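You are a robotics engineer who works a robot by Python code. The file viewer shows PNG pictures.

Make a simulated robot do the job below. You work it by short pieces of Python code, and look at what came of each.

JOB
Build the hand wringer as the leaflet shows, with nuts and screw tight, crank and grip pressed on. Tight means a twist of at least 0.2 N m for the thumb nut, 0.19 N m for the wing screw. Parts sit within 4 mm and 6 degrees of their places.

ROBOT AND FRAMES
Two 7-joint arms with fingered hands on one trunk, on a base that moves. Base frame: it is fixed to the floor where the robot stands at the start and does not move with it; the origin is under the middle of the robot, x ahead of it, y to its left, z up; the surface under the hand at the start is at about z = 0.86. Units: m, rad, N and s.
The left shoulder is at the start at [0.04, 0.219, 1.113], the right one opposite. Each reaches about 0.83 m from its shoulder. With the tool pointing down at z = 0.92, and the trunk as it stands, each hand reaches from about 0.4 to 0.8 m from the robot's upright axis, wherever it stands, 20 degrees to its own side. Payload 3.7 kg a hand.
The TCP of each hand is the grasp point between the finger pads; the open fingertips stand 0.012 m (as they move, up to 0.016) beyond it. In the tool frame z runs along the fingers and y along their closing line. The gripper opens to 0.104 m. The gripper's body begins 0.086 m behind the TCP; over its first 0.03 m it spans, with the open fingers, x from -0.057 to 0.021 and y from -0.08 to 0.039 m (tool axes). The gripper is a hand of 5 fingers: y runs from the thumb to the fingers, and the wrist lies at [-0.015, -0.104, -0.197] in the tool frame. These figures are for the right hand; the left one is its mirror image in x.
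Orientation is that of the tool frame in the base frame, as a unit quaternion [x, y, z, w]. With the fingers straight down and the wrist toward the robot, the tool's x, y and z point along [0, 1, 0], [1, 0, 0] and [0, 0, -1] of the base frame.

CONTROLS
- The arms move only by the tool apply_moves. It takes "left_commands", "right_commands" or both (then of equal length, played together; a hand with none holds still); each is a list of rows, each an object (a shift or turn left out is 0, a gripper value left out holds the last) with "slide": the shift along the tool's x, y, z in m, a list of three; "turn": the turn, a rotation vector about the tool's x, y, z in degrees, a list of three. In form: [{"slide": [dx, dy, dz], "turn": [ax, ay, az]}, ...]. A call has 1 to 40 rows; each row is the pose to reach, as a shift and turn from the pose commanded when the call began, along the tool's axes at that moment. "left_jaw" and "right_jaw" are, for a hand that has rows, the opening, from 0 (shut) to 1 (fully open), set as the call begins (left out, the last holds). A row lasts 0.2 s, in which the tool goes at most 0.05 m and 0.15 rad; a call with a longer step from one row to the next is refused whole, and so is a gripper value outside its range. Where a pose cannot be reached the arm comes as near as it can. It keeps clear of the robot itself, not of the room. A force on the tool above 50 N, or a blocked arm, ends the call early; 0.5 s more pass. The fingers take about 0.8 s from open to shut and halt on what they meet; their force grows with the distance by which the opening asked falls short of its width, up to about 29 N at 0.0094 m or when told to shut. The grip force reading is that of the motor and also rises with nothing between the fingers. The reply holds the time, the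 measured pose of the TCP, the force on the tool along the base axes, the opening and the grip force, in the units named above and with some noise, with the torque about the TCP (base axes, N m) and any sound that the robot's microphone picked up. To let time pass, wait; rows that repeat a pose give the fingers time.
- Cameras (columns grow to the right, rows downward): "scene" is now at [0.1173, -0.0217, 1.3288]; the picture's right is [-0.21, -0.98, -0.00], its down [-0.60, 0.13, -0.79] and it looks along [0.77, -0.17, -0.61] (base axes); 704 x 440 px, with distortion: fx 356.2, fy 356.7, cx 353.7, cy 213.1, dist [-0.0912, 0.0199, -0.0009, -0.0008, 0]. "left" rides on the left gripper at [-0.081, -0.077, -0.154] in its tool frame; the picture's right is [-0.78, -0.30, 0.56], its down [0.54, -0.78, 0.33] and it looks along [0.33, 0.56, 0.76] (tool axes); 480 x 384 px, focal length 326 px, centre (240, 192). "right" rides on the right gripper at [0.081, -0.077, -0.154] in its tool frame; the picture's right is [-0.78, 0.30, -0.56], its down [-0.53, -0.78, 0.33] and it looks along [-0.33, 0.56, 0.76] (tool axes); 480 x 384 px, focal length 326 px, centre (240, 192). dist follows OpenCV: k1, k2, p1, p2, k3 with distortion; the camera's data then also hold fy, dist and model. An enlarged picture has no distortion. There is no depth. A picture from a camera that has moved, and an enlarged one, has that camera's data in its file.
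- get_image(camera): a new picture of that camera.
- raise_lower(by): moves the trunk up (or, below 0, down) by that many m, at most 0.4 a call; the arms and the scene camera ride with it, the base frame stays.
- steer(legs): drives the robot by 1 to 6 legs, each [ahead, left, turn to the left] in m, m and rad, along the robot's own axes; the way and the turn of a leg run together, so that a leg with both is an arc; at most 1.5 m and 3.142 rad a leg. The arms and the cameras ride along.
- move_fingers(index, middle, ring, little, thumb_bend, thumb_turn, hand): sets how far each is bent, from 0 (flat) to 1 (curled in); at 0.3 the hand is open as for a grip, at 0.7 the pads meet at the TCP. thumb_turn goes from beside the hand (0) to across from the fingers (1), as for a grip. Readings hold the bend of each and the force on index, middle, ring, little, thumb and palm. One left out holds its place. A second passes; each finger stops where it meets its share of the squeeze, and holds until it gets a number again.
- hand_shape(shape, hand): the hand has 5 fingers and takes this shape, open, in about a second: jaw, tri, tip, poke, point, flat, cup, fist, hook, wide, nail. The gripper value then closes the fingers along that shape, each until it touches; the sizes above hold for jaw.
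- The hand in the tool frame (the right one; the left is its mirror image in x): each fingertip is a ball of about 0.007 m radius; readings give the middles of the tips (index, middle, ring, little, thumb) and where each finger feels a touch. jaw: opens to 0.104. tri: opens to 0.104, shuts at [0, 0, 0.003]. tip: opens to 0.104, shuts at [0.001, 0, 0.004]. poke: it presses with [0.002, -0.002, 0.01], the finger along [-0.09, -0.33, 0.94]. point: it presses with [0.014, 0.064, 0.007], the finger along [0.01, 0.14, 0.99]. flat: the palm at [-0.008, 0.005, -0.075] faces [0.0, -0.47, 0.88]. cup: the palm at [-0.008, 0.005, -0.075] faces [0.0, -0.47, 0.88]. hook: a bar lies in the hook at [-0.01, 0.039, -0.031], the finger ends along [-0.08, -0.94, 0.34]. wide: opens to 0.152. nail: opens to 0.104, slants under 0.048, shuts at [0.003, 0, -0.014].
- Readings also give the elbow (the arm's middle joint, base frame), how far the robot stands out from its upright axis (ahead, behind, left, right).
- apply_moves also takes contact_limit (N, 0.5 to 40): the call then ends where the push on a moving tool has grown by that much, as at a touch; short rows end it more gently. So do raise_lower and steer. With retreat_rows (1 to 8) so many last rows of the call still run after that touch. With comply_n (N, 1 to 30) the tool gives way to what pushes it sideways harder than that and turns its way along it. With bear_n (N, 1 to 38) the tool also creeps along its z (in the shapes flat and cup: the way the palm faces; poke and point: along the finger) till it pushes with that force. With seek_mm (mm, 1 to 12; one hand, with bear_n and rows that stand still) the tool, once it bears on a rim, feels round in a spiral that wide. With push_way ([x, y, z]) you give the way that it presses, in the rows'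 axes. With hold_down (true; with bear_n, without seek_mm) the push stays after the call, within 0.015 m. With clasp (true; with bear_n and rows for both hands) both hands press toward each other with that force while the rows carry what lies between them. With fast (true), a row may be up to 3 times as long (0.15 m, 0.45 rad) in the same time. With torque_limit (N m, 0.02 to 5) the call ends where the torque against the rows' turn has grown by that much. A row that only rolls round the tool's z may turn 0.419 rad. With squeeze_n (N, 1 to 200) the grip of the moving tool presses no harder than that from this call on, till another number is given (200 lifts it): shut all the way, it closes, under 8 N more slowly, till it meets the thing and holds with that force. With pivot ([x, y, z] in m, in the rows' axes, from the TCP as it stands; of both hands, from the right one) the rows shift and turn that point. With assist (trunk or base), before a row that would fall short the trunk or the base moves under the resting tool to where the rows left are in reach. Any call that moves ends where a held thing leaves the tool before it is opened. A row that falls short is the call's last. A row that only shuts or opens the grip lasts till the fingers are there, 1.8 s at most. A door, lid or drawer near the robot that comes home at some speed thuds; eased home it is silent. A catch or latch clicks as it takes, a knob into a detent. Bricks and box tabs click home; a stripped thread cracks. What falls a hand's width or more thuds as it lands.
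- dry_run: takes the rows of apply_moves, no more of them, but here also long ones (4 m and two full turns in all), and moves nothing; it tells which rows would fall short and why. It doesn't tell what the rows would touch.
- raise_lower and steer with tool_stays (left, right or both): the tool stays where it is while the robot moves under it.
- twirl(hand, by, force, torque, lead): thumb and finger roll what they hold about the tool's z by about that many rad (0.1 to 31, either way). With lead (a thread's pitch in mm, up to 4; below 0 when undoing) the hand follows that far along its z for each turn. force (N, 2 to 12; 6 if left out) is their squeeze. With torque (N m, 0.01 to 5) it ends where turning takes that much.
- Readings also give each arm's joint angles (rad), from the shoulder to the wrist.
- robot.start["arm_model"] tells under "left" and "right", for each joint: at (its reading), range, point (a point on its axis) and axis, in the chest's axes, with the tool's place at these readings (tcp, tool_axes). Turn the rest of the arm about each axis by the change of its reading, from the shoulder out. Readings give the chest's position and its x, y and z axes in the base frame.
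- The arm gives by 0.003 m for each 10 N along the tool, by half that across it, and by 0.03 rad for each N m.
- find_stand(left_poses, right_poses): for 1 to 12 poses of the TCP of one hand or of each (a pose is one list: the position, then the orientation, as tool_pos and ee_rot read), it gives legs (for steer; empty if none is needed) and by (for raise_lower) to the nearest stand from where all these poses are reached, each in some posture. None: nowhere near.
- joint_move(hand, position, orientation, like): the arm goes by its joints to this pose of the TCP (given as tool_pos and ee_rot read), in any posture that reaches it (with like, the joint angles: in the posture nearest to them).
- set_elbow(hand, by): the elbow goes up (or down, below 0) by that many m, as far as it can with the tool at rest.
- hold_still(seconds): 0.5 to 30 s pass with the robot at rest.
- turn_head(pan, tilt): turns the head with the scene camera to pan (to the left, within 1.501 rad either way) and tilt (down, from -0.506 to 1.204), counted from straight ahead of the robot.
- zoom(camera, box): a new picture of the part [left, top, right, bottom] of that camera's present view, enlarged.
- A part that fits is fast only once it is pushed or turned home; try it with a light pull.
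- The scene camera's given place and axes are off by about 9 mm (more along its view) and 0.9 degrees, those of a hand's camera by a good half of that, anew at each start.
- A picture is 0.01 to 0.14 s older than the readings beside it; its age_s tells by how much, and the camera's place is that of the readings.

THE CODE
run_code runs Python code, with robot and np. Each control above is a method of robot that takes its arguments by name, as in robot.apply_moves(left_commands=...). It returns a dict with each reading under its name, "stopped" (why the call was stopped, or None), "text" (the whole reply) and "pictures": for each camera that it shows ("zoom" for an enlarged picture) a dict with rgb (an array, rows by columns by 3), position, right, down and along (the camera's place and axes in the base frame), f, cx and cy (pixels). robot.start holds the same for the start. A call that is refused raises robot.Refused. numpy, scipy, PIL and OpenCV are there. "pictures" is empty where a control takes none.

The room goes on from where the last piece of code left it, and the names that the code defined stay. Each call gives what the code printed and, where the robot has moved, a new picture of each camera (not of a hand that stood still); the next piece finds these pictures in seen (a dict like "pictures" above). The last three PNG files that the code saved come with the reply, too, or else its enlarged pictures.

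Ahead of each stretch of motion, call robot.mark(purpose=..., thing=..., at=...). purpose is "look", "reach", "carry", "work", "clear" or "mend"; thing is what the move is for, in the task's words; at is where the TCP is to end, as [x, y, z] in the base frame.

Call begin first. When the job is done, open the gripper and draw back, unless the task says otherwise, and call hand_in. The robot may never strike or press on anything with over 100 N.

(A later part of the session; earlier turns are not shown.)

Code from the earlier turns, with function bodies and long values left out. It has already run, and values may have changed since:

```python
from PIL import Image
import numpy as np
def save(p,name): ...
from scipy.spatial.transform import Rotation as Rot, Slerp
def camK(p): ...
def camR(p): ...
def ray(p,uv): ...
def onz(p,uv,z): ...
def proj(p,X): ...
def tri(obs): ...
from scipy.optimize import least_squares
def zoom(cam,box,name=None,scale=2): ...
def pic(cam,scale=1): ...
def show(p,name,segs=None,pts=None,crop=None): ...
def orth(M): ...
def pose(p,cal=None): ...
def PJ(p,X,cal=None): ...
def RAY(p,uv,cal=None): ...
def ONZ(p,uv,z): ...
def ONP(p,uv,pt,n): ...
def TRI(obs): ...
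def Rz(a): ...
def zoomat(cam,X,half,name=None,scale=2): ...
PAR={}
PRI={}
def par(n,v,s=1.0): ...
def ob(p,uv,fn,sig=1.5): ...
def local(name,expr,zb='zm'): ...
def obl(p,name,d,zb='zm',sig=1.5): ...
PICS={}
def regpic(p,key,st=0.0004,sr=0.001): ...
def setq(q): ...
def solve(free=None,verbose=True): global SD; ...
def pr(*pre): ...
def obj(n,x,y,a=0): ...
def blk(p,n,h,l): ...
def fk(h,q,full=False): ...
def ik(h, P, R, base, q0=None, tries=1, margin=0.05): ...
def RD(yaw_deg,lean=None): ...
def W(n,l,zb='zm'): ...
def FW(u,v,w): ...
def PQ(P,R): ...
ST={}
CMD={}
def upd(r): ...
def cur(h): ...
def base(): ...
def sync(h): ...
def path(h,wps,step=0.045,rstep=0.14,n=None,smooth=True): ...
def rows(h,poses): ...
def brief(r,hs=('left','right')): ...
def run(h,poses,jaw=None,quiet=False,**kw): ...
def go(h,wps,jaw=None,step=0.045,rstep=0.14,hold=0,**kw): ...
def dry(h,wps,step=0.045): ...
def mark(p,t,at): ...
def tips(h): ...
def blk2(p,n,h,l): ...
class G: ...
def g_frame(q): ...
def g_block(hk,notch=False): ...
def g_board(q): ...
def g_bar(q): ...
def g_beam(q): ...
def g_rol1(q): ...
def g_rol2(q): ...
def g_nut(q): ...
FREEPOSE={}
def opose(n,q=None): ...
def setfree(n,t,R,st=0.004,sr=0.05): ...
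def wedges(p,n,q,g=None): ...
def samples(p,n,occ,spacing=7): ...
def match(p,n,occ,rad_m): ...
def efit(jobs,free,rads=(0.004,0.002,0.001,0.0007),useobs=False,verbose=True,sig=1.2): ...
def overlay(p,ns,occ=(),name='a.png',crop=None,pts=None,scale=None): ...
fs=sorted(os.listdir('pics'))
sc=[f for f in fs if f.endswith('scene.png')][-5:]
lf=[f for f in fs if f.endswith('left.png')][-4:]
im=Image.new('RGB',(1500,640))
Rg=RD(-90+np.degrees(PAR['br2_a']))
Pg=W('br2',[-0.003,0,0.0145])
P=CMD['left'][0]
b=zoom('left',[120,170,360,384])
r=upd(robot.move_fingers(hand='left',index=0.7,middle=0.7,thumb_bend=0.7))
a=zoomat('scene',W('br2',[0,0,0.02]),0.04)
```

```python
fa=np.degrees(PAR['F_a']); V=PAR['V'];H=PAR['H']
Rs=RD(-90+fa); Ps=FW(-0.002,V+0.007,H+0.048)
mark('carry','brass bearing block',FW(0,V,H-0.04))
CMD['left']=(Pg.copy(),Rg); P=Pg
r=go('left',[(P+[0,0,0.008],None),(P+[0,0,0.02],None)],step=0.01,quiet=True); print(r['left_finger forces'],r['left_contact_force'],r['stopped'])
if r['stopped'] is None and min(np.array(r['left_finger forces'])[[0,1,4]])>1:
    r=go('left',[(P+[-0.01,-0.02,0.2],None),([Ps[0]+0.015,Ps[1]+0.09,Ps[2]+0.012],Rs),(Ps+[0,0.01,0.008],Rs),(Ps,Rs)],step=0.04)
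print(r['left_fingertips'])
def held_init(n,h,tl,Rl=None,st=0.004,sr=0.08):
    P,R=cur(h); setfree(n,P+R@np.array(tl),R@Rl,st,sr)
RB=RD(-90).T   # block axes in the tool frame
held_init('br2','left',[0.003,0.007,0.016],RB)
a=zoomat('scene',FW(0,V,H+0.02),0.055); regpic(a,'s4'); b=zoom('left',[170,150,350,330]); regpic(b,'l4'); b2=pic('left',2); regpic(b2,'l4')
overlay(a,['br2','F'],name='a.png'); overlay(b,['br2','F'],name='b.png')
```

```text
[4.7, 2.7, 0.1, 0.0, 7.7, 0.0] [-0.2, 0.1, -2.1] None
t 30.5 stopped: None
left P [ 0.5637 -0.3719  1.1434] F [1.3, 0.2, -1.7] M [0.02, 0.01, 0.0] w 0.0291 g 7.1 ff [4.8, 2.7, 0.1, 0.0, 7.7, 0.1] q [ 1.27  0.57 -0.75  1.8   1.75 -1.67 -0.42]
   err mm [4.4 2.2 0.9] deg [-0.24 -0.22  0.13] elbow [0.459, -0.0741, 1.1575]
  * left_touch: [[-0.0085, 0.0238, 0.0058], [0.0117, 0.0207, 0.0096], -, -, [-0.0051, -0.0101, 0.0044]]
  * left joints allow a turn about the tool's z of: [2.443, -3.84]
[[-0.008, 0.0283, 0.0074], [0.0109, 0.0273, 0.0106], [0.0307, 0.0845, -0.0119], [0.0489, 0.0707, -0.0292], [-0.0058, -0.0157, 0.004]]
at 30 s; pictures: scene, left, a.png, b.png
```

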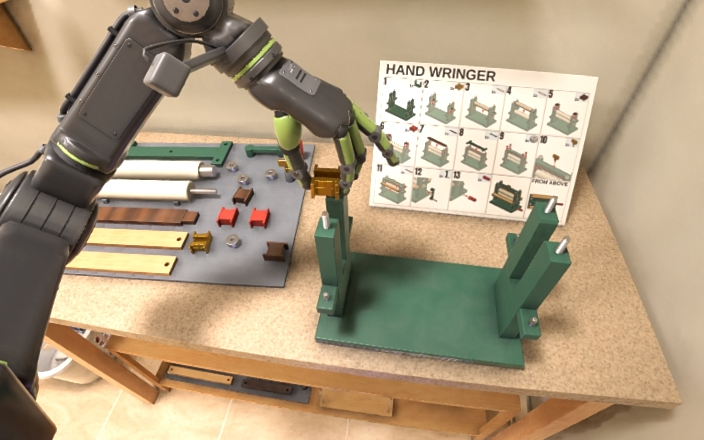

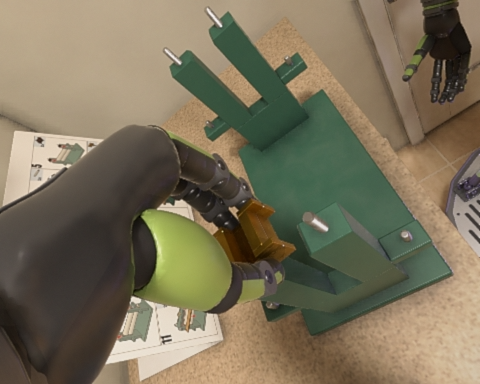

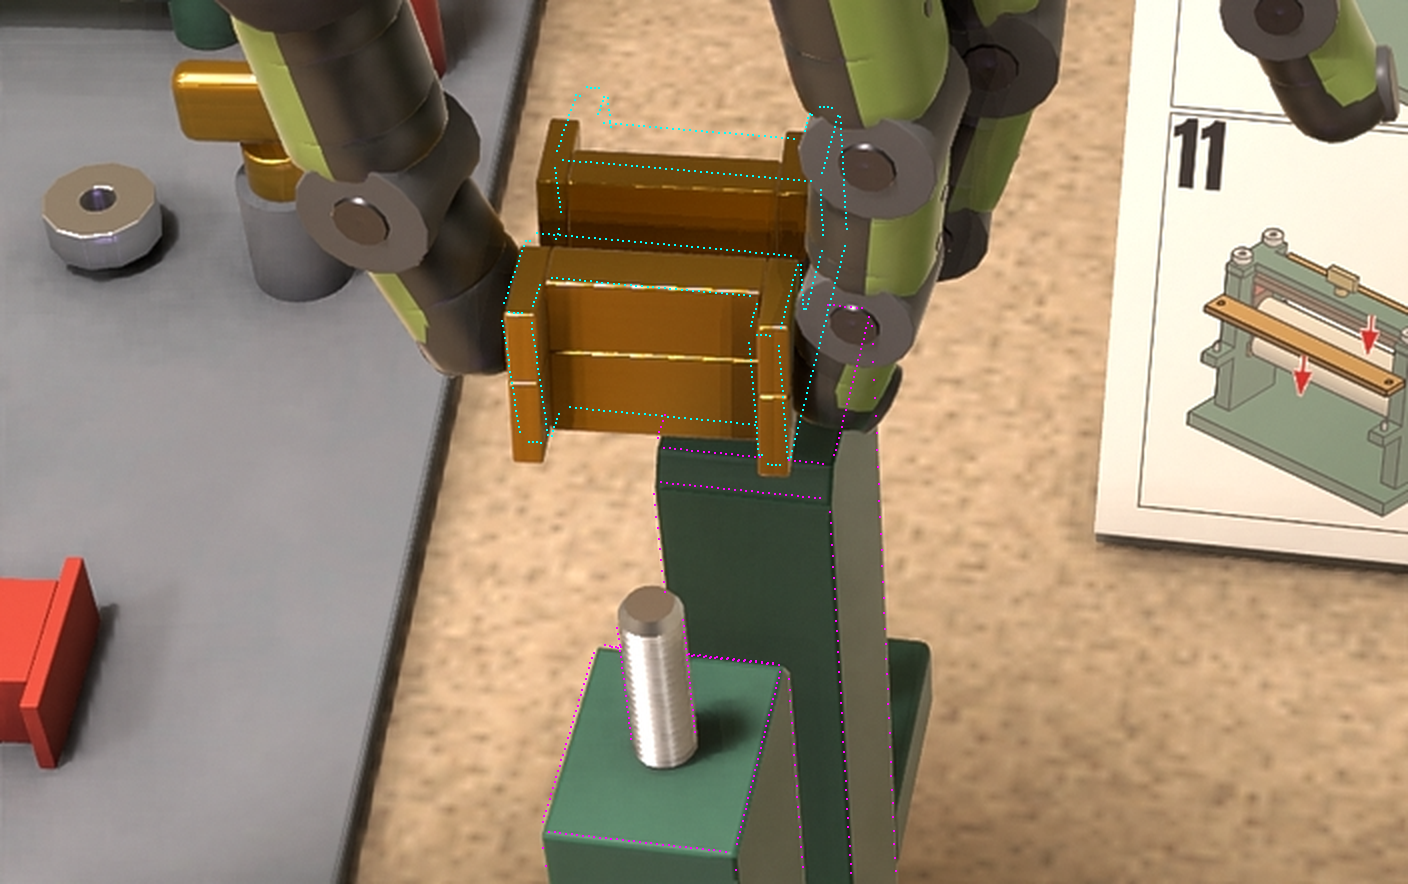

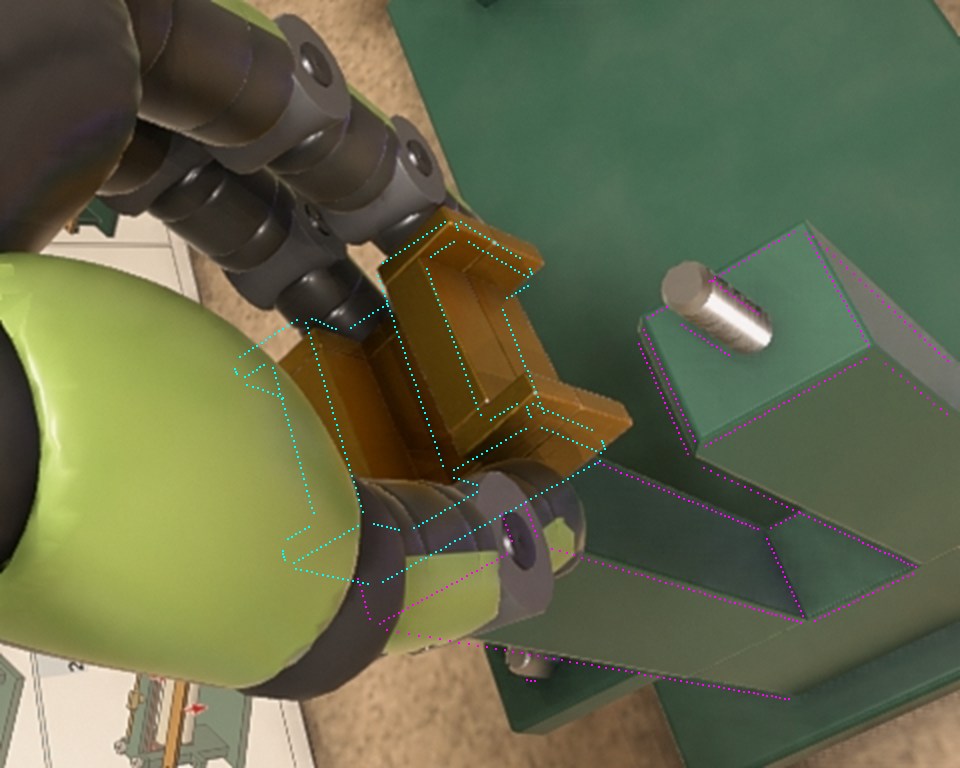

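```python
lib6=r'''
def pinit(n,obs):
    """obs: list of (picture,{expr:uv})"""
    names=['%s_d%d'%(n,i) for i in range(6)]
    def res(x):
        q=dict(PAR);q.update(zip(names,x)); t,R=opose(n,q); out=[]
        for p,d in obs:
            X=np.array([eval(e,{},q) for e in d],float)@R.T+t; out.append(((PJ(p,X)-np.array(list(d.values())))/2).ravel())
        return np.concatenate(out+[np.array(x)/np.array([0.01]*3+[0.2]*3)])
    r=least_squares(res,[PAR[k] for k in names],x_scale=0.001); PAR.update(zip(names,r.x)); print('pinit',np.round(r.fun[:-6]*2,1))
    t,R=opose(n); setfree(n,t,R,0.003,0.05)
def inF(n):
    t,R=opose(n); tf,Rf=opose('F'); return Rf.T@(t-tf), np.degrees(Rot.from_matrix(Rf.T@R).as_rotvec())
HELD={}
def keep(n,h):
    P,R=cur(h); t,Ro=opose(n); HELD[n]=(R.T@(t-P),R.T@Ro)
def follow(n,h,st=0.0015,sr=0.02):
    P,R=cur(h); setfree(n,P+R@HELD[n][0],R@HELD[n][1],st,sr)
def tcp_for(n,t,Ro):
    R=Ro@HELD[n][1].T; return np.array(t)-R@HELD[n][0],R
def RF(): return Rz(PAR['F_a'])
KEY=[10]
def newkey(c):
    KEY[0]+=1; return c[0]+str(KEY[0])
def shots(scene=(),hand=(),h='left',whole=True):
    """scene: list of (X,half); hand: list of boxes. Returns pictures, registered for a pose correction each."""
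    ks,kh=newkey('s'),newkey(h); out=[]
    for X,half in scene: p=zoomat('scene',X,half); regpic(p,ks,0.0006,0.0015); out.append(p)
    for b in hand: p=zoom(h,b); regpic(p,kh,0.0006,0.0015); out.append(p)
    return out
def dps(ps): return list({'dp_%s_*'%p['key'] for p in ps})
def drop(ps):
    for k in {p['key'] for p in ps}:
        PICS.pop(k,None)
        for i in range(6): PAR.pop('dp_%s_%d'%(k,i),None)
def pair(ims,name='a.png'):
    im=Image.new('RGB',(sum(i.width for i in ims),max(i.height for i in ims))); x=0
    for i in ims: im.paste(i,(x,0)); x+=i.width
    im.save(name)
'''
open('lib6.py','w').write(lib6); exec(lib6)
sw=zoom('scene',[290,170,590,370]); regpic(sw,'s4')
efit([(a,['F'],['br2']),(sw,['F'],['br2']),(b,['F'],['br2']),(b2,['F'],['br2'])],['dp_s4*','dp_l4*'],rads=(0.002,0.001,0.0007))
print(a['dp'],b['dp'])
pinit('br2',[(a,{'-La,Wb,hbr':(505,313),'-La,Wb,0':(513,461),'La,Wb,hbr':(552,119),'-La,-Wb,hbr':(787,328),'-La,-Wb,0':(788,475),'La,-Wi,hbr':(786,132)}),(b,{'-La,Wb,0':(633,423),'-La,Wb,hbr':(536,392),'-La,-Wb,hbr':(445,207),'-La,-Wi,0':(543,266)})])
print(inF('br2'))
efit([(a,['br2'],['F']),(b,['br2'],['F'])],['br2_d*'],rads=(0.001,0.0007,0.0005)); print(inF('br2')); keep('br2','left'); print(HELD)
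pair([overlay(a,['br2','F'],name=None,crop=(400,50,1000,884)),overlay(b,['br2','F'],name=None,crop=(200,100,960,700))])
```

```text
s4/F 189:89% s4/F 334:93% l4/F 174:81% l4/F 201:89% 
[-0.0001 -0.0001  0.0001  0.0004 -0.0002 -0.0001] [-0.0003  0.0006 -0.     -0.001  -0.0004  0.0003]
pinit [ 0.9 -0.5  0.1 -3.2 -1.4  0.3  3.4  0.2  0.4 -1.9  0.8  0.3  1.   1.5  3.7  2.2 -0.4 -0.2  2.5 -1.8]
(array([0.0012, 0.1445, 0.2627]), array([2.5087, 7.3229, 6.5052]))
s4/br2 198:78% l4/br2 125:46% 
(array([0.0013, 0.1444, 0.2625]), array([2.0714, 7.376 , 6.3477]))
{'br2': (array([-0.001 ,  0.005 ,  0.0166]), array([[ 0.9853, -0.1054,  0.1341],
       [-0.1107, -0.9933,  0.033 ],
       [ 0.1297, -0.0474, -0.9904]]))}
at 30 s; pictures: a.png
```

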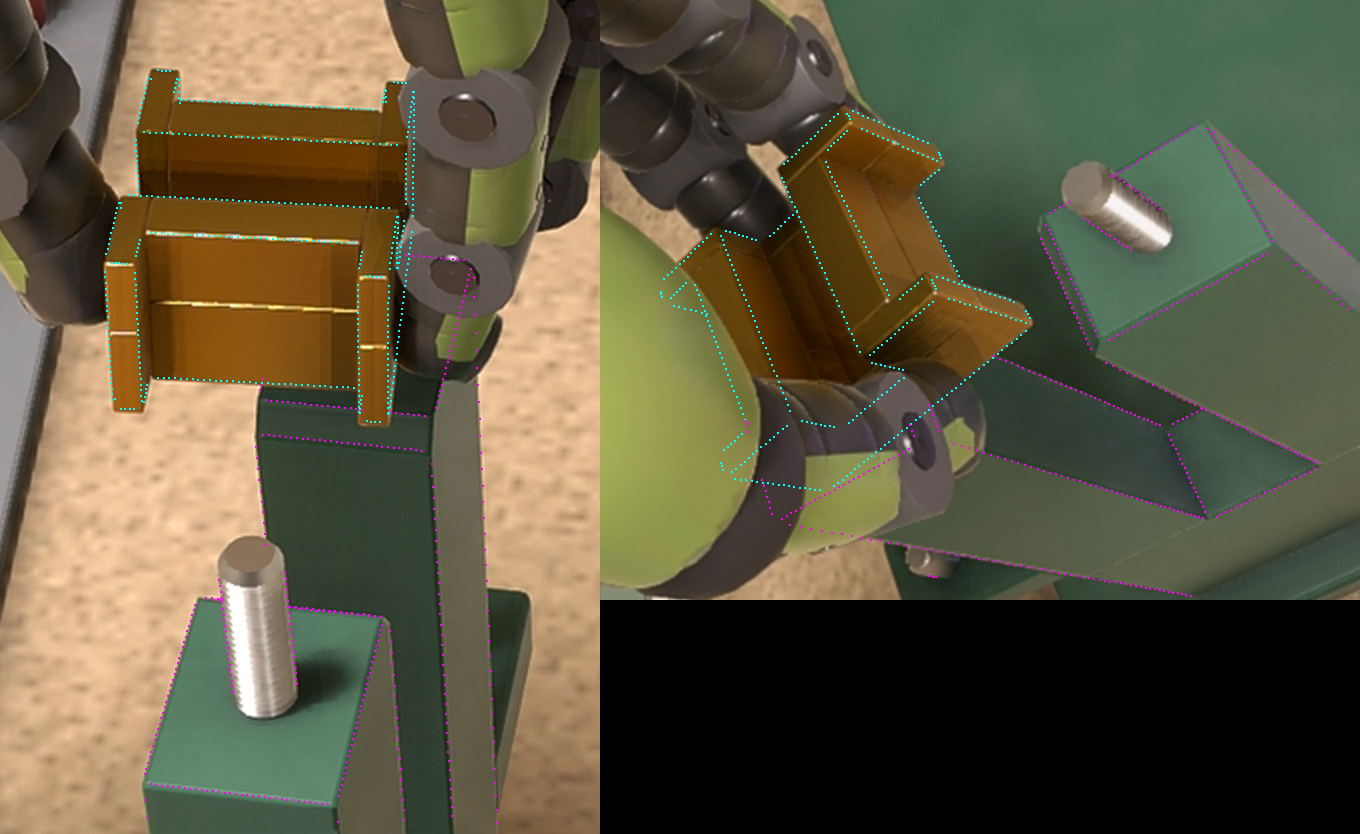

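```python
def bring(n,h,uvw,Ro=None,step=0.015,rstep=0.06,hold=1,**kw):
    sync(h); keep(n,h); P,R=tcp_for(n,FW(*uvw),RF() if Ro is None else Ro)
    return go(h,[(P,R)],step=step,rstep=rstep,hold=hold,**kw)
def look_block(n,sv,h='left',show_=True,w=0.012,occ=()):
    follow(n,h)
    ps=shots([(FW(0,sv*V,H+w),0.05),(FW(0,0,H-0.08),0.19)],[[170,150,350,330],[0,0,480,384]],h)
    efit([(p,['F'],[n]+list(occ)) for p in ps],dps(ps),rads=(0.002,0.001,0.0007),verbose=False)
    efit([(p,[n],['F']) for p in (ps[0],ps[2])],[n+'_d*'],rads=(0.0015,0.001,0.0007,0.0005))
    t,a=inF(n); print(n,'u,v,w mm',np.round((t-[0,sv*V,H])*1000,2),'deg',np.round(a,2))
    if show_: pair([overlay(ps[0],[n,'F'],name=None,crop=(350,100,1050,800)),overlay(ps[2],[n,'F'],name=None,crop=(200,34,900,734))])
    drop(ps); keep(n,h); return ps
r=bring('br2','left',(0,V,H+0.005))
ps=look_block('br2',1)
```

```text
t 31.5 stopped: None
left P [ 0.5594 -0.3763  1.114 ] F [0.0, 0.2, -2.5] M [0.0, -0.01, 0.01] w 0.0291 g 7.0 ff [4.7, 2.5, 0.0, 0.0, 7.7, 0.0] q [ 1.17  0.61 -0.74  1.9   1.7  -1.59 -0.58]
   err mm [-1.2 -0.7 -1.8] deg [ 0.19 -0.09 -0.19] elbow [0.4458, -0.0608, 1.1346]
  * left_touch: [[-0.0085, 0.0238, 0.0062], [0.0121, 0.021, 0.0088], -, -, [-0.0054, -0.0099, 0.0037]]
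  * left joints allow a turn about the tool's z of: [2.618, -3.84]
s11/br2 186:87% l12/br2 127:73% 
br2 u,v,w mm [-0.77 -0.21  4.5 ] deg [-0.02 -0.12 -0.15]
at 31 s; pictures: scene, left, a.png
```

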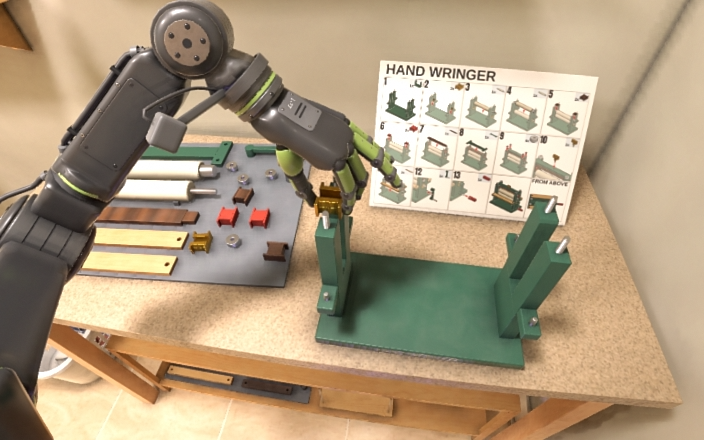

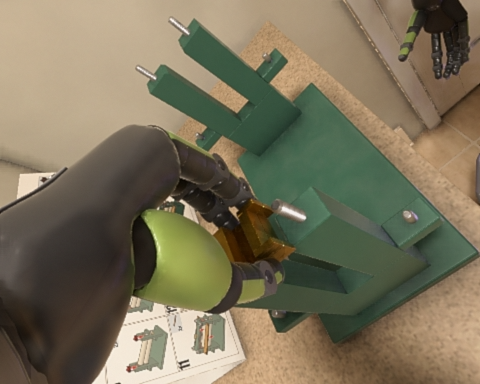

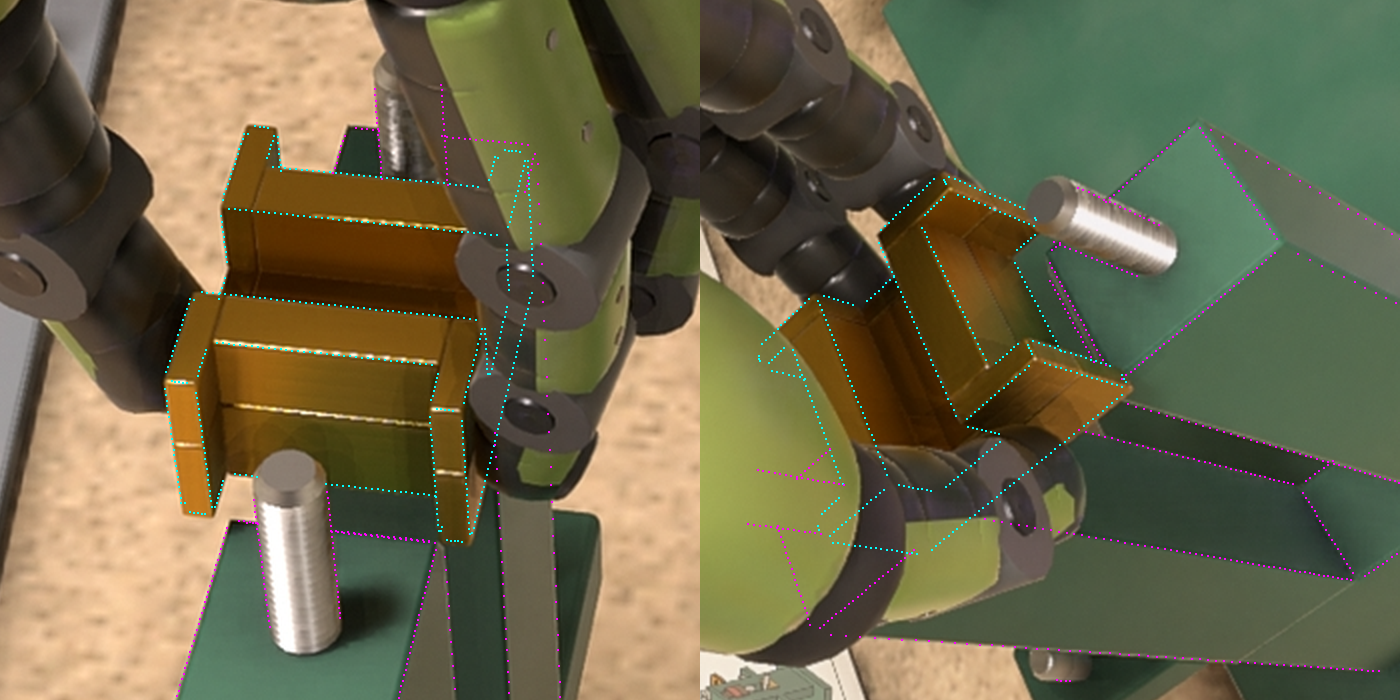

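```python
mark('carry','brass bearing block',FW(0,V,H-0.048))
def slide_in(n,h,sv,w,lim=4,step=0.005):
    sync(h); keep(n,h); t,_=inF(n)
    P1,R1=tcp_for(n,FW(0,sv*V,max(t[2]-0.002,H+w)),RF()); P2,_=tcp_for(n,FW(0,sv*V,H+w),RF())
    ps=path(h,[(P1,R1)],n=1); c=CMD[h]; CMD[h]=ps[-1]; ps+=path(h,[(P2,R1)],step=step); CMD[h]=c
    r=run(h,ps,contact_limit=lim); follow(n,h); print('now',np.round((inF(n)[0]-[0,sv*V,H])*1000,1)); return r
r=slide_in('br2','left',1,-0.066)
a=zoomat('scene',FW(0,V,H-0.01),0.08); overlay(a,['br2'],['F'],scale=1.3)
```

```text
t 34.9 stopped: None
left P [ 0.5593 -0.376   1.0459] F [1.8, 0.3, -1.4] M [-0.01, -0.03, 0.04] w 0.0291 g 8.0 ff [4.8, 2.8, 0.0, 0.0, 8.1, 0.1] q [ 1.01  0.65 -0.78  1.95  1.59 -1.49 -0.66]
   err mm [-0.9  0.2  2.4] deg [-0.04  0.12  0.42] elbow [0.4252, -0.0524, 1.0994]
  * left_touch: [[-0.0078, 0.0231, 0.0067], [0.0124, 0.0204, 0.0097], -, -, [-0.0039, -0.0099, 0.0045]]
  * left joints allow a turn about the tool's z of: [2.793, -2.967]
now [ -0.9   0.1 -63.6]
at 35 s; pictures: scene, left, a.png
```

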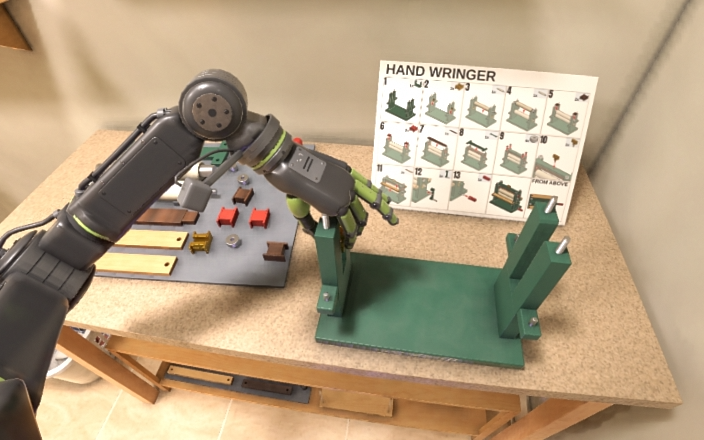

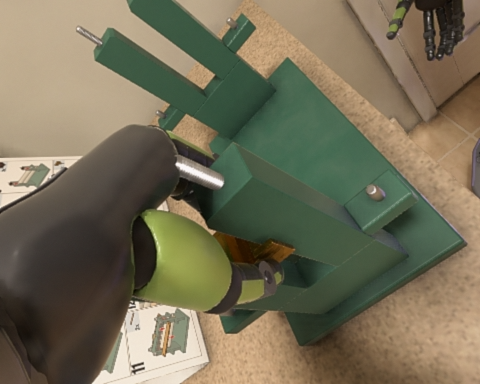

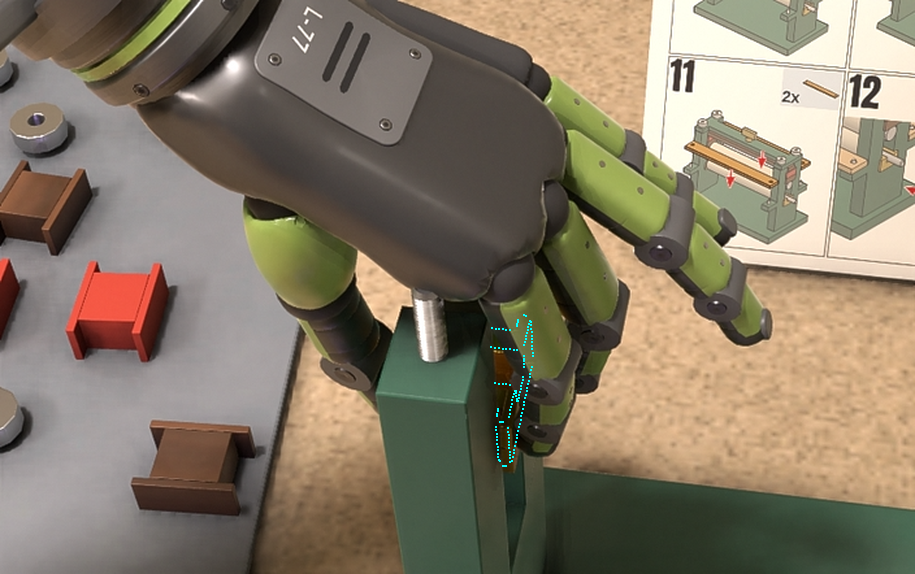

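```python
mark('clear','brass bearing block',FW(0,V,H+0.05))
r=upd(robot.move_fingers(hand='left',index=0.5,middle=0.5,thumb_bend=0.52)); brief(r,('left',)); print(r['left_fingertips'])
sync('left'); P,R=CMD['left']
r=go('left',[(P+[0,0,0.098],None)],step=0.03)
setfree('br2',FW(0,V,PAR['hs']),RF(),0.002,0.05)
ps=shots([(FW(0,V,PAR['hs']+0.02),0.05)],[[230,200,420,352]])
a=zoomat('scene',[0.645,-0.09,0.88],0.05); regpic(a,ps[0]['key'])
pair([overlay(ps[0],['br2'],['F'],name=None,scale=1),overlay(ps[1],['br2'],['F'],name=None,scale=1.15)]); show(a,'b.png')
```

```text
t 36.1 stopped: None
left P [ 0.5583 -0.3758  1.0453] F [-0.5, 0.3, 0.8] M [0.03, -0.01, 0.01] w 0.0495 g 0.1 ff [0.0, 0.0, 0.0, 0.1, 0.0, 0.4] q [ 1.01  0.65 -0.78  1.95  1.59 -1.49 -0.66]
   err mm [-1.9  0.4  1.8] deg [-0.04  0.12  0.42] elbow [0.4252, -0.0524, 1.0994]
  * left_mean force: [0.54, -0.29, -0.24]
  * right_mean force: [0.03, -0.09, 0.15]
[[-0.0059, 0.0324, 0.0046], [0.0126, 0.0372, 0.0064], [0.0307, 0.0845, -0.0119], [0.0489, 0.0707, -0.0292], [-0.0005, -0.032, 0.0036]]
t 37.4 stopped: None
left P [ 0.5574 -0.3776  1.1427] F [0.9, 0.9, -0.3] M [0.02, 0.02, -0.01] w 0.0495 g 0.0 ff [0.0, 0.0, 0.1, 0.0, 0.1, 0.0] q [ 1.24  0.58 -0.72  1.88  1.73 -1.63 -0.54]
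   err mm [-0.9 -1.8 -0.6] deg [ 0.01 -0.   -0.11] elbow [0.4579, -0.0691, 1.1481]
  * left joints allow a turn about the tool's z of: [2.618, -4.014]
at 37 s; pictures: scene, left, a.png, b.png
```

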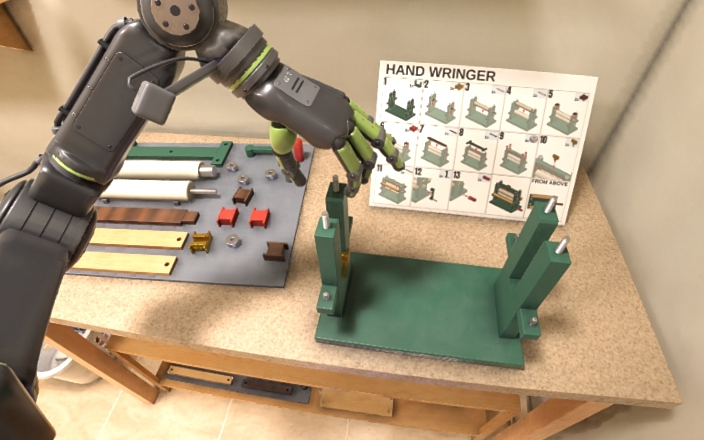

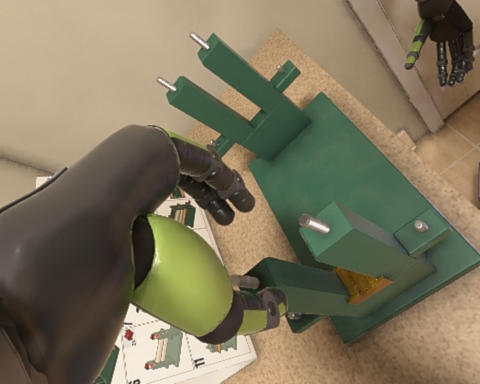

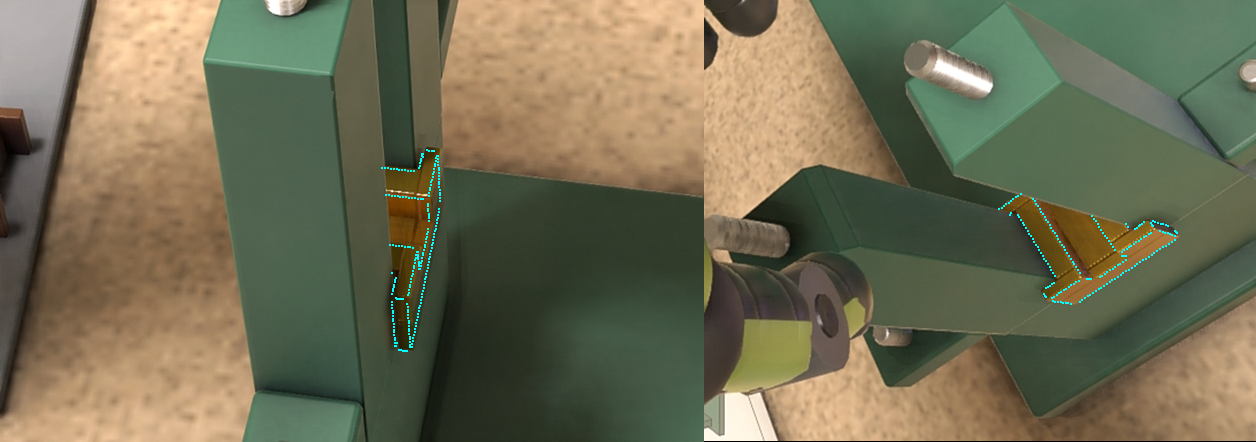

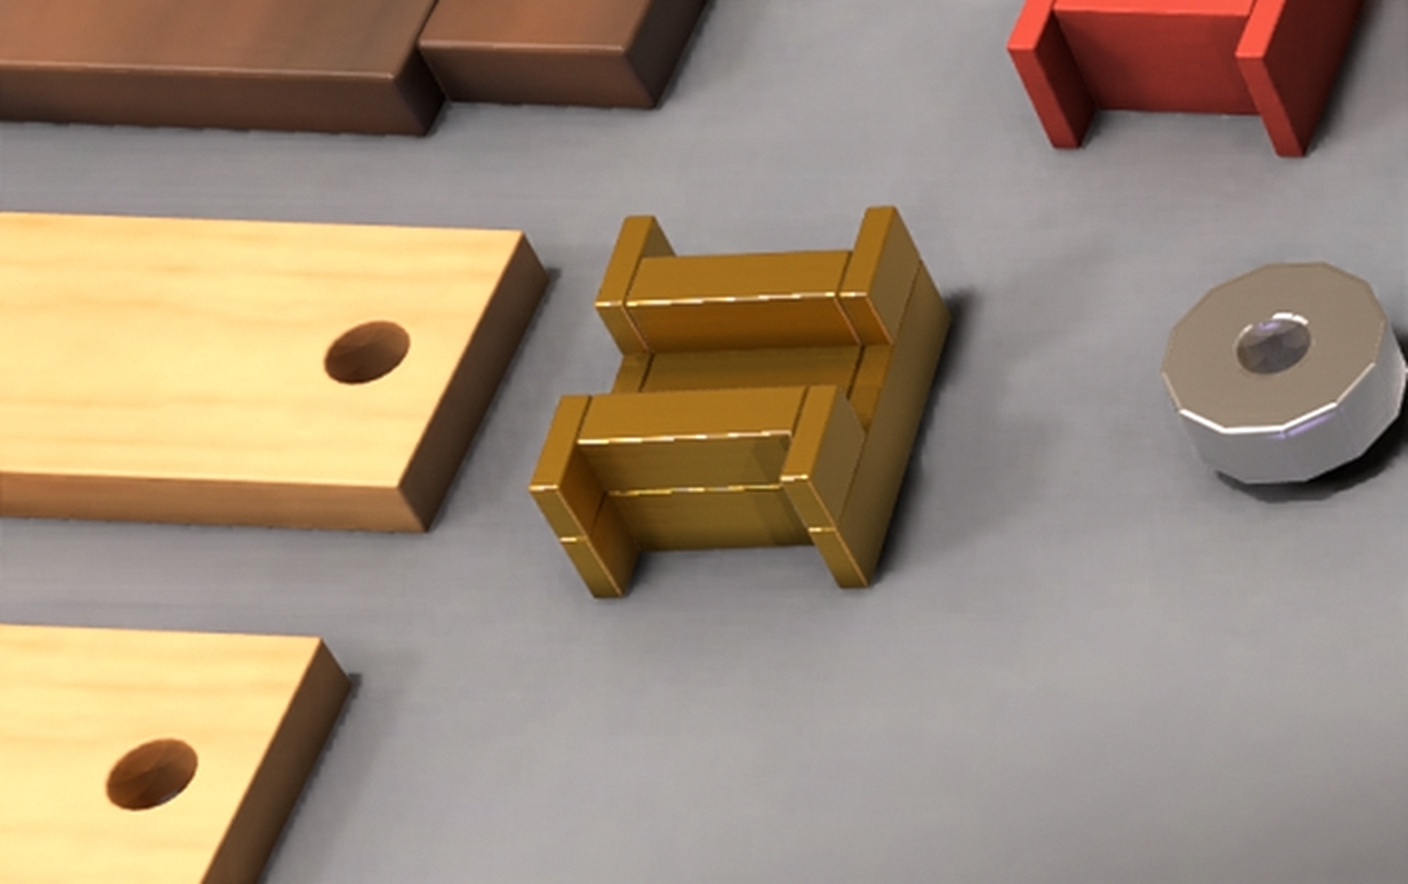

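```python
FREEPOSE.pop('br1',None)
for k in ('br1_x','br1_y','br1_a'): PRI[k]=(PAR[k],1.0)
p1=ONZ(a,(594,597),PAR['zm']);p2=ONZ(a,(868,586),PAR['zm']);p3=ONZ(a,(951,312),PAR['zm'])
c=(p1+p3)/2; d=p3-p2; PAR['br1_x'],PAR['br1_y'],PAR['br1_a']=c[0],c[1],np.arctan2(d[1],d[0])
efit([(a,['bd1','bd2','bar','nA','rd1'],['br1'])],['dp_%s_*'%a['key']],rads=(0.002,0.001))
efit([(a,['br1'],[])],['br1_x','br1_y','br1_a'],rads=(0.0015,0.001,0.0005)); pr('br1'); drop(ps)
print('board end',W('bd2',[0,-PAR['dl'],0]),'nut',W('nA',[0,0,0]))
```

```text
s13/bd1 60:88% s13/bd2 94:93% s13/bar 90:59% s13/nA 65:85% s13/rd1 79:85% 
s13/br1 218:93% 
br1_x 0.6519±0.0001; br1_y -0.0904±0.0001; br1_a 0.1151±0.0041
board end [ 0.6569 -0.0517  0.8681] nut [ 0.6615 -0.1542  0.8681]
at 37 s; pictures: none, as the robot has not moved
```

```python
def pre_block(n,P_via,dv=0.0,du=-0.004,hz=0.018,extra_yaw=0):
    global Pg,Rg
    Rg=RD(-90+np.degrees(PAR[n+'_a'])+extra_yaw); Pg=W(n,[0,0,hz])+Rz(np.radians(extra_yaw)+PAR[n+'_a'])@[du,dv,0]
    sync('left')
    return go('left',P_via+[(Pg+[0,0,0.09],Rg),(Pg+[0,0,0.045],Rg),(Pg+[0,0,0.028],Rg)],step=0.04,hold=1)
def check_pick(n,others=(),h='left'):
    ps=shots([(W(n,[0,0,0.025]),0.05)],[[150,180,370,356]],h)
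    pair([overlay(ps[0],[n]+list(others),pts=tips(h),name=None,scale=1),overlay(ps[1],[n],name=None,scale=1.15)]); drop(ps)
    print(np.round((tips(h)-W(n,[0,0,0]))@Rz(PAR[n+'_a'])*1000,1).tolist())
mark('reach','brass bearing block',W('br1',[0,0,0.018]))
r=pre_block('br1',[([0.58,-0.25,1.14],None)],dv=-0.002)
check_pick('br1',['nA'])
```

```text
t 40.9 stopped: None
left P [ 0.6475 -0.0928  0.9112] F [0.0, 0.4, -0.3] M [-0.02, 0.02, -0.01] w 0.0495 g 0.1 ff [0.0, 0.0, 0.1, 0.0, 0.0, 0.1] q [ 0.81  0.89 -0.62  1.17  1.67 -1.55 -1.38]
   err mm [-0.6  0.  -2.9] deg [-0.14  0.45  0.05] elbow [0.3581, 0.0081, 1.0938]
  * left joints allow a turn about the tool's z of: [1.745, -4.014]
[[-10.5, -34.3, 38.6], [6.2, -35.2, 38.9], [26.3, -86.4, 54.9], [44.6, -72.5, 72.0], [-5.2, 30.1, 39.4]]
at 41 s; pictures: scene, left, a.png
```

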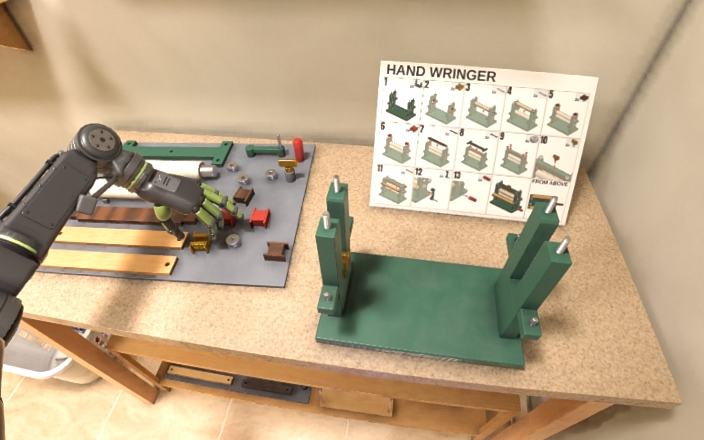

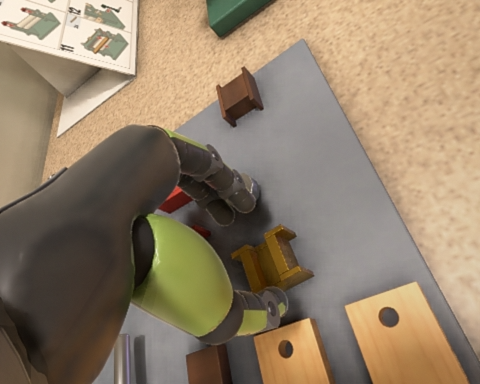

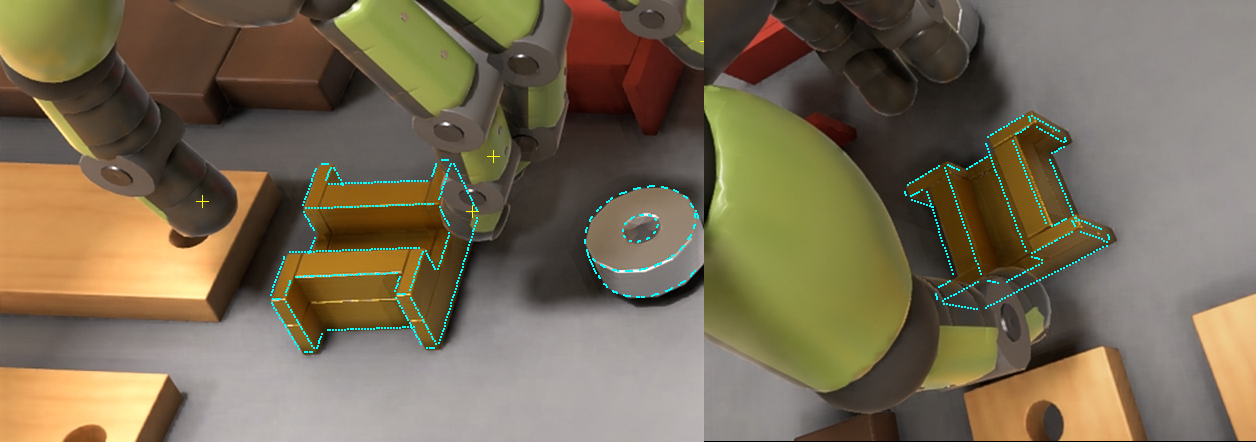

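```python
def blend(h,k=0.5):
    P,R=cur(h); Pc,Rc=CMD[h]; d=Rot.from_matrix(R@Rc.T).as_rotvec(); CMD[h]=(Pc+k*(P-Pc),Rot.from_rotvec(k*d).as_matrix()@Rc)
def grasp_block():
    blend('left',0.6)
    r=go('left',[(Pg,Rg)],step=0.012,hold=1)
    r=upd(robot.move_fingers(hand='left',index=0.7,middle=0.7,thumb_bend=0.7)); brief(r,('left',)); print(r['left_fingertips'],r['chest position'])
    return r
r=grasp_block()
ps=shots([(W('br1',[0,0,0.02]),0.04)],[[170,150,350,330]])
pair([overlay(ps[0],['br1'],pts=tips('left'),name=None,scale=1),overlay(ps[1],['br1'],name=None,scale=1.15)]); drop(ps)
```

```text
t 41.9 stopped: None
left P [ 0.6491 -0.0929  0.8866] F [-0.3, 0.0, 0.2] M [0.02, -0.01, -0.01] w 0.0495 g 0.1 ff [0.1, 0.1, 0.0, 0.0, 0.0, 0.0] q [ 0.78  0.87 -0.62  1.13  1.66 -1.51 -1.44]
   err mm [ 1.  -0.1  0.5] deg [-0.11 -0.12 -0.17] elbow [0.3613, 0.0058, 1.0847]
  * left joints allow a turn about the tool's z of: [1.571, -4.014]
t 43.2 stopped: None
left P [ 0.6499 -0.0927  0.8875] F [0.2, 0.0, 2.9] M [0.03, -0.04, -0.06] w 0.0294 g 4.3 ff [2.1, 2.3, 0.0, 0.0, 4.6, 0.1] q [ 0.78  0.87 -0.62  1.13  1.66 -1.51 -1.44]
   err mm [1.8 0.1 1.4] deg [-0.11 -0.12 -0.17] elbow [0.3595, 0.0018, 1.0855]
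  * left_mean force: [-0.19, 0.2, 1.1]
  * left_touch: [[-0.0081, 0.0216, 0.0065], [0.0122, 0.0211, 0.0097], -, -, [-0.0019, -0.0109, 0.0072]]
  * right_mean force: [0.11, 0.16, -0.06]
[[-0.0076, 0.0281, 0.0057], [0.0117, 0.0264, 0.0091], [0.0307, 0.0845, -0.0119], [0.0489, 0.0707, -0.0292], [-0.0019, -0.016, 0.0038]] [0.1501, -0.4447, 1.2235]
at 43 s; pictures: scene, left, a.png
```

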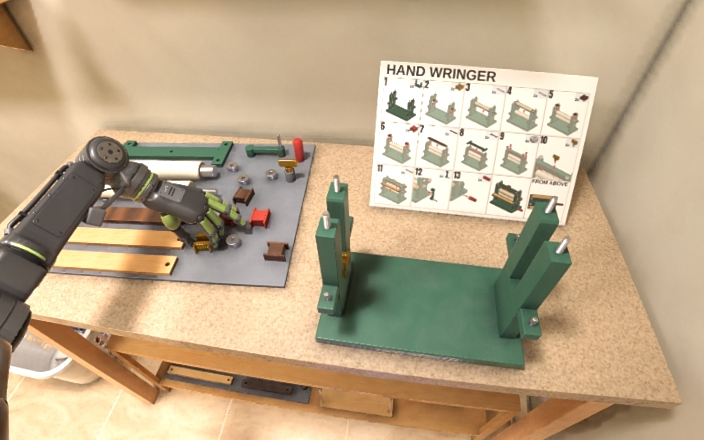

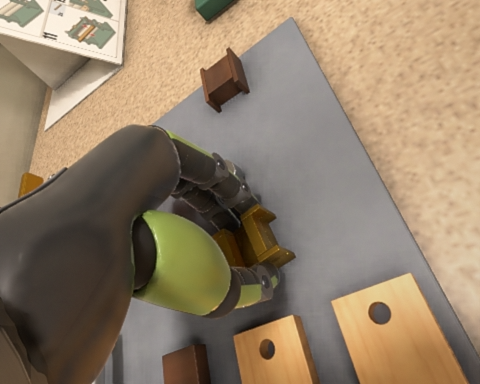

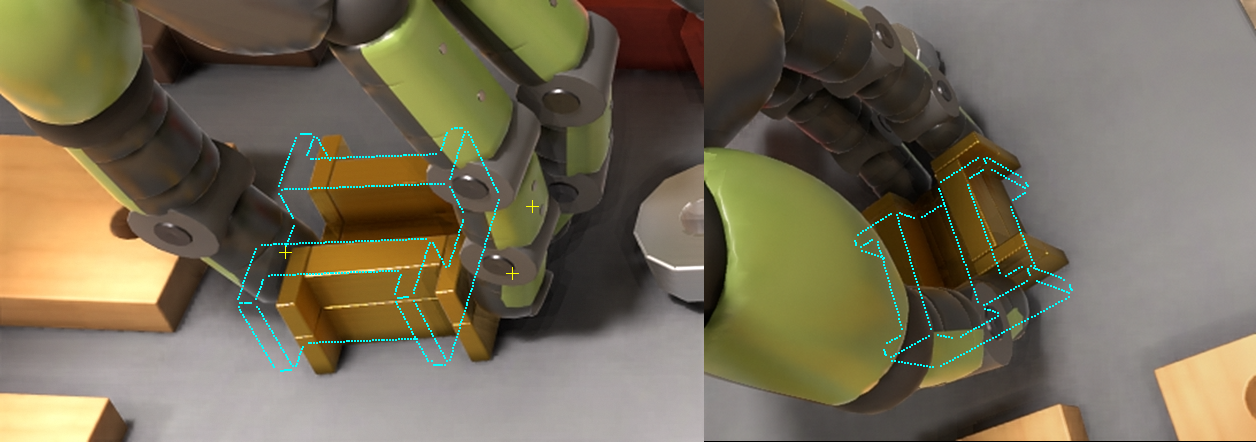

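```python
def lift_block():
    blend('left',0.5); P=CMD['left'][0].copy()
    r=go('left',[(P+[0,0,0.008],None),(P+[0,0,0.02],None)],step=0.01,quiet=True); print(r['left_finger forces'],r['left_contact_force'],r['stopped'])
    return P,(r['stopped'] is None and r['left_finger forces'][4]>2)
mark('carry','brass bearing block',FW(0,-V,H-0.048))
P,ok=lift_block()
Rs=RD(-90+fa); Ps=FW(-0.002,-V+0.005,H+0.052)
wps=[(P+[-0.01,-0.02,0.16],None),([0.59,-0.24,1.17],Rs),([0.56,-0.42,1.185],Rs),(Ps+[0.003,0.06,0.03],Rs),(Ps,Rs)]
dry('left',wps)
if ok: r=go('left',wps,step=0.04,hold=1); print(r['left_fingertips'])
```

```text
[0.0, 0.8, 0.0, 0.0, 0.0, 0.1] [0.0, 0.2, 0.6] stopped in row 3 (left hand): the held thing left the tool; the commanded pose is now the measured one
every row is in reach
left fingertips at the last pose, as now bent (base frame): [[0.53, -0.678, 1.139], [0.549, -0.676, 1.137], [0.563, -0.741, 1.156], [0.582, -0.729, 1.174], [0.536, -0.647, 1.143]]
at 44 s; pictures: scene, left
```

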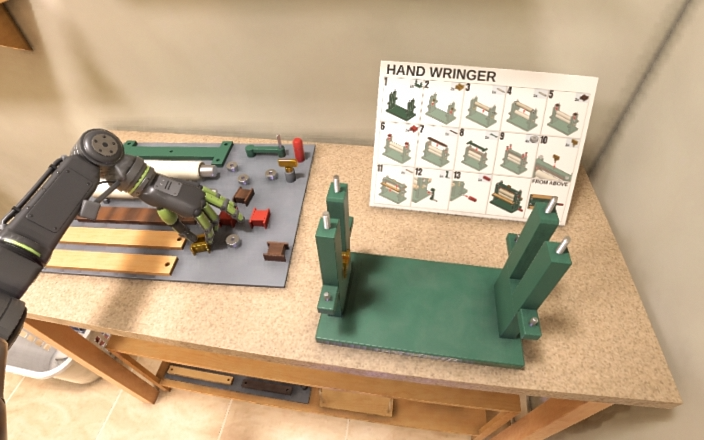

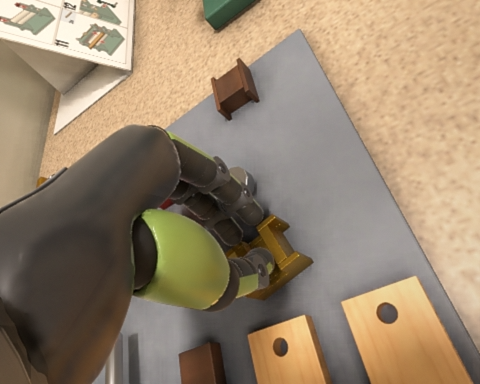

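```python
print(ST['left_fingertips'],ST['left_bend'],cur('left')[0])
ps=shots([(W('br1',[0,0,0.02]),0.04)],[[170,170,350,330]])
pair([overlay(ps[0],['br1'],pts=tips('left'),name=None,scale=1),overlay(ps[1],['br1'],name=None,scale=1.15)]); drop(ps)
mark('mend','brass bearing block',Pg)
r=upd(robot.move_fingers(hand='left',index=0.52,middle=0.52,thumb_bend=0.52)); brief(r,('left',)); print(r['left_fingertips'])
ps=shots([(W('br1',[0,0,0.02]),0.04)],[[170,170,350,330]])
pair([overlay(ps[0],['br1'],pts=tips('left'),name=None,scale=1),overlay(ps[1],['br1'],name=None,scale=1.15)],'b.png')
```

```text
[[-0.0071, 0.0231, 0.0062], [0.0121, 0.0201, 0.0082], [0.0307, 0.0845, -0.0119], [0.0489, 0.0707, -0.0292], [-0.0034, -0.0078, 0.0025]] [0.56, 0.57, 0.12, 0.1, 0.69, 1.0] [ 0.6494 -0.0919  0.9018]
t 45.7 stopped: None
left P [ 0.6493 -0.0916  0.9014] F [0.5, -0.2, -0.2] M [0.02, 0.0, 0.02] w 0.0476 g 0.0 ff [0.0, 0.0, 0.0, 0.0, 0.0, 0.1] q [ 0.8   0.88 -0.61  1.15  1.66 -1.53 -1.41]
   err mm [-0.1  0.3 -0.4] deg [0. 0. 0.] elbow [0.358, 0.0092, 1.0903]
  * left_mean force: [-0.06, -0.03, 0.35]
  * right_mean force: [0.09, 0.04, 0.05]
[[-0.0062, 0.0306, 0.0037], [0.0106, 0.031, 0.0055], [0.0307, 0.0845, -0.0119], [0.0489, 0.0707, -0.0292], [0.0001, -0.031, 0.004]]
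at 46 s; pictures: scene, left, a.png, b.png
```

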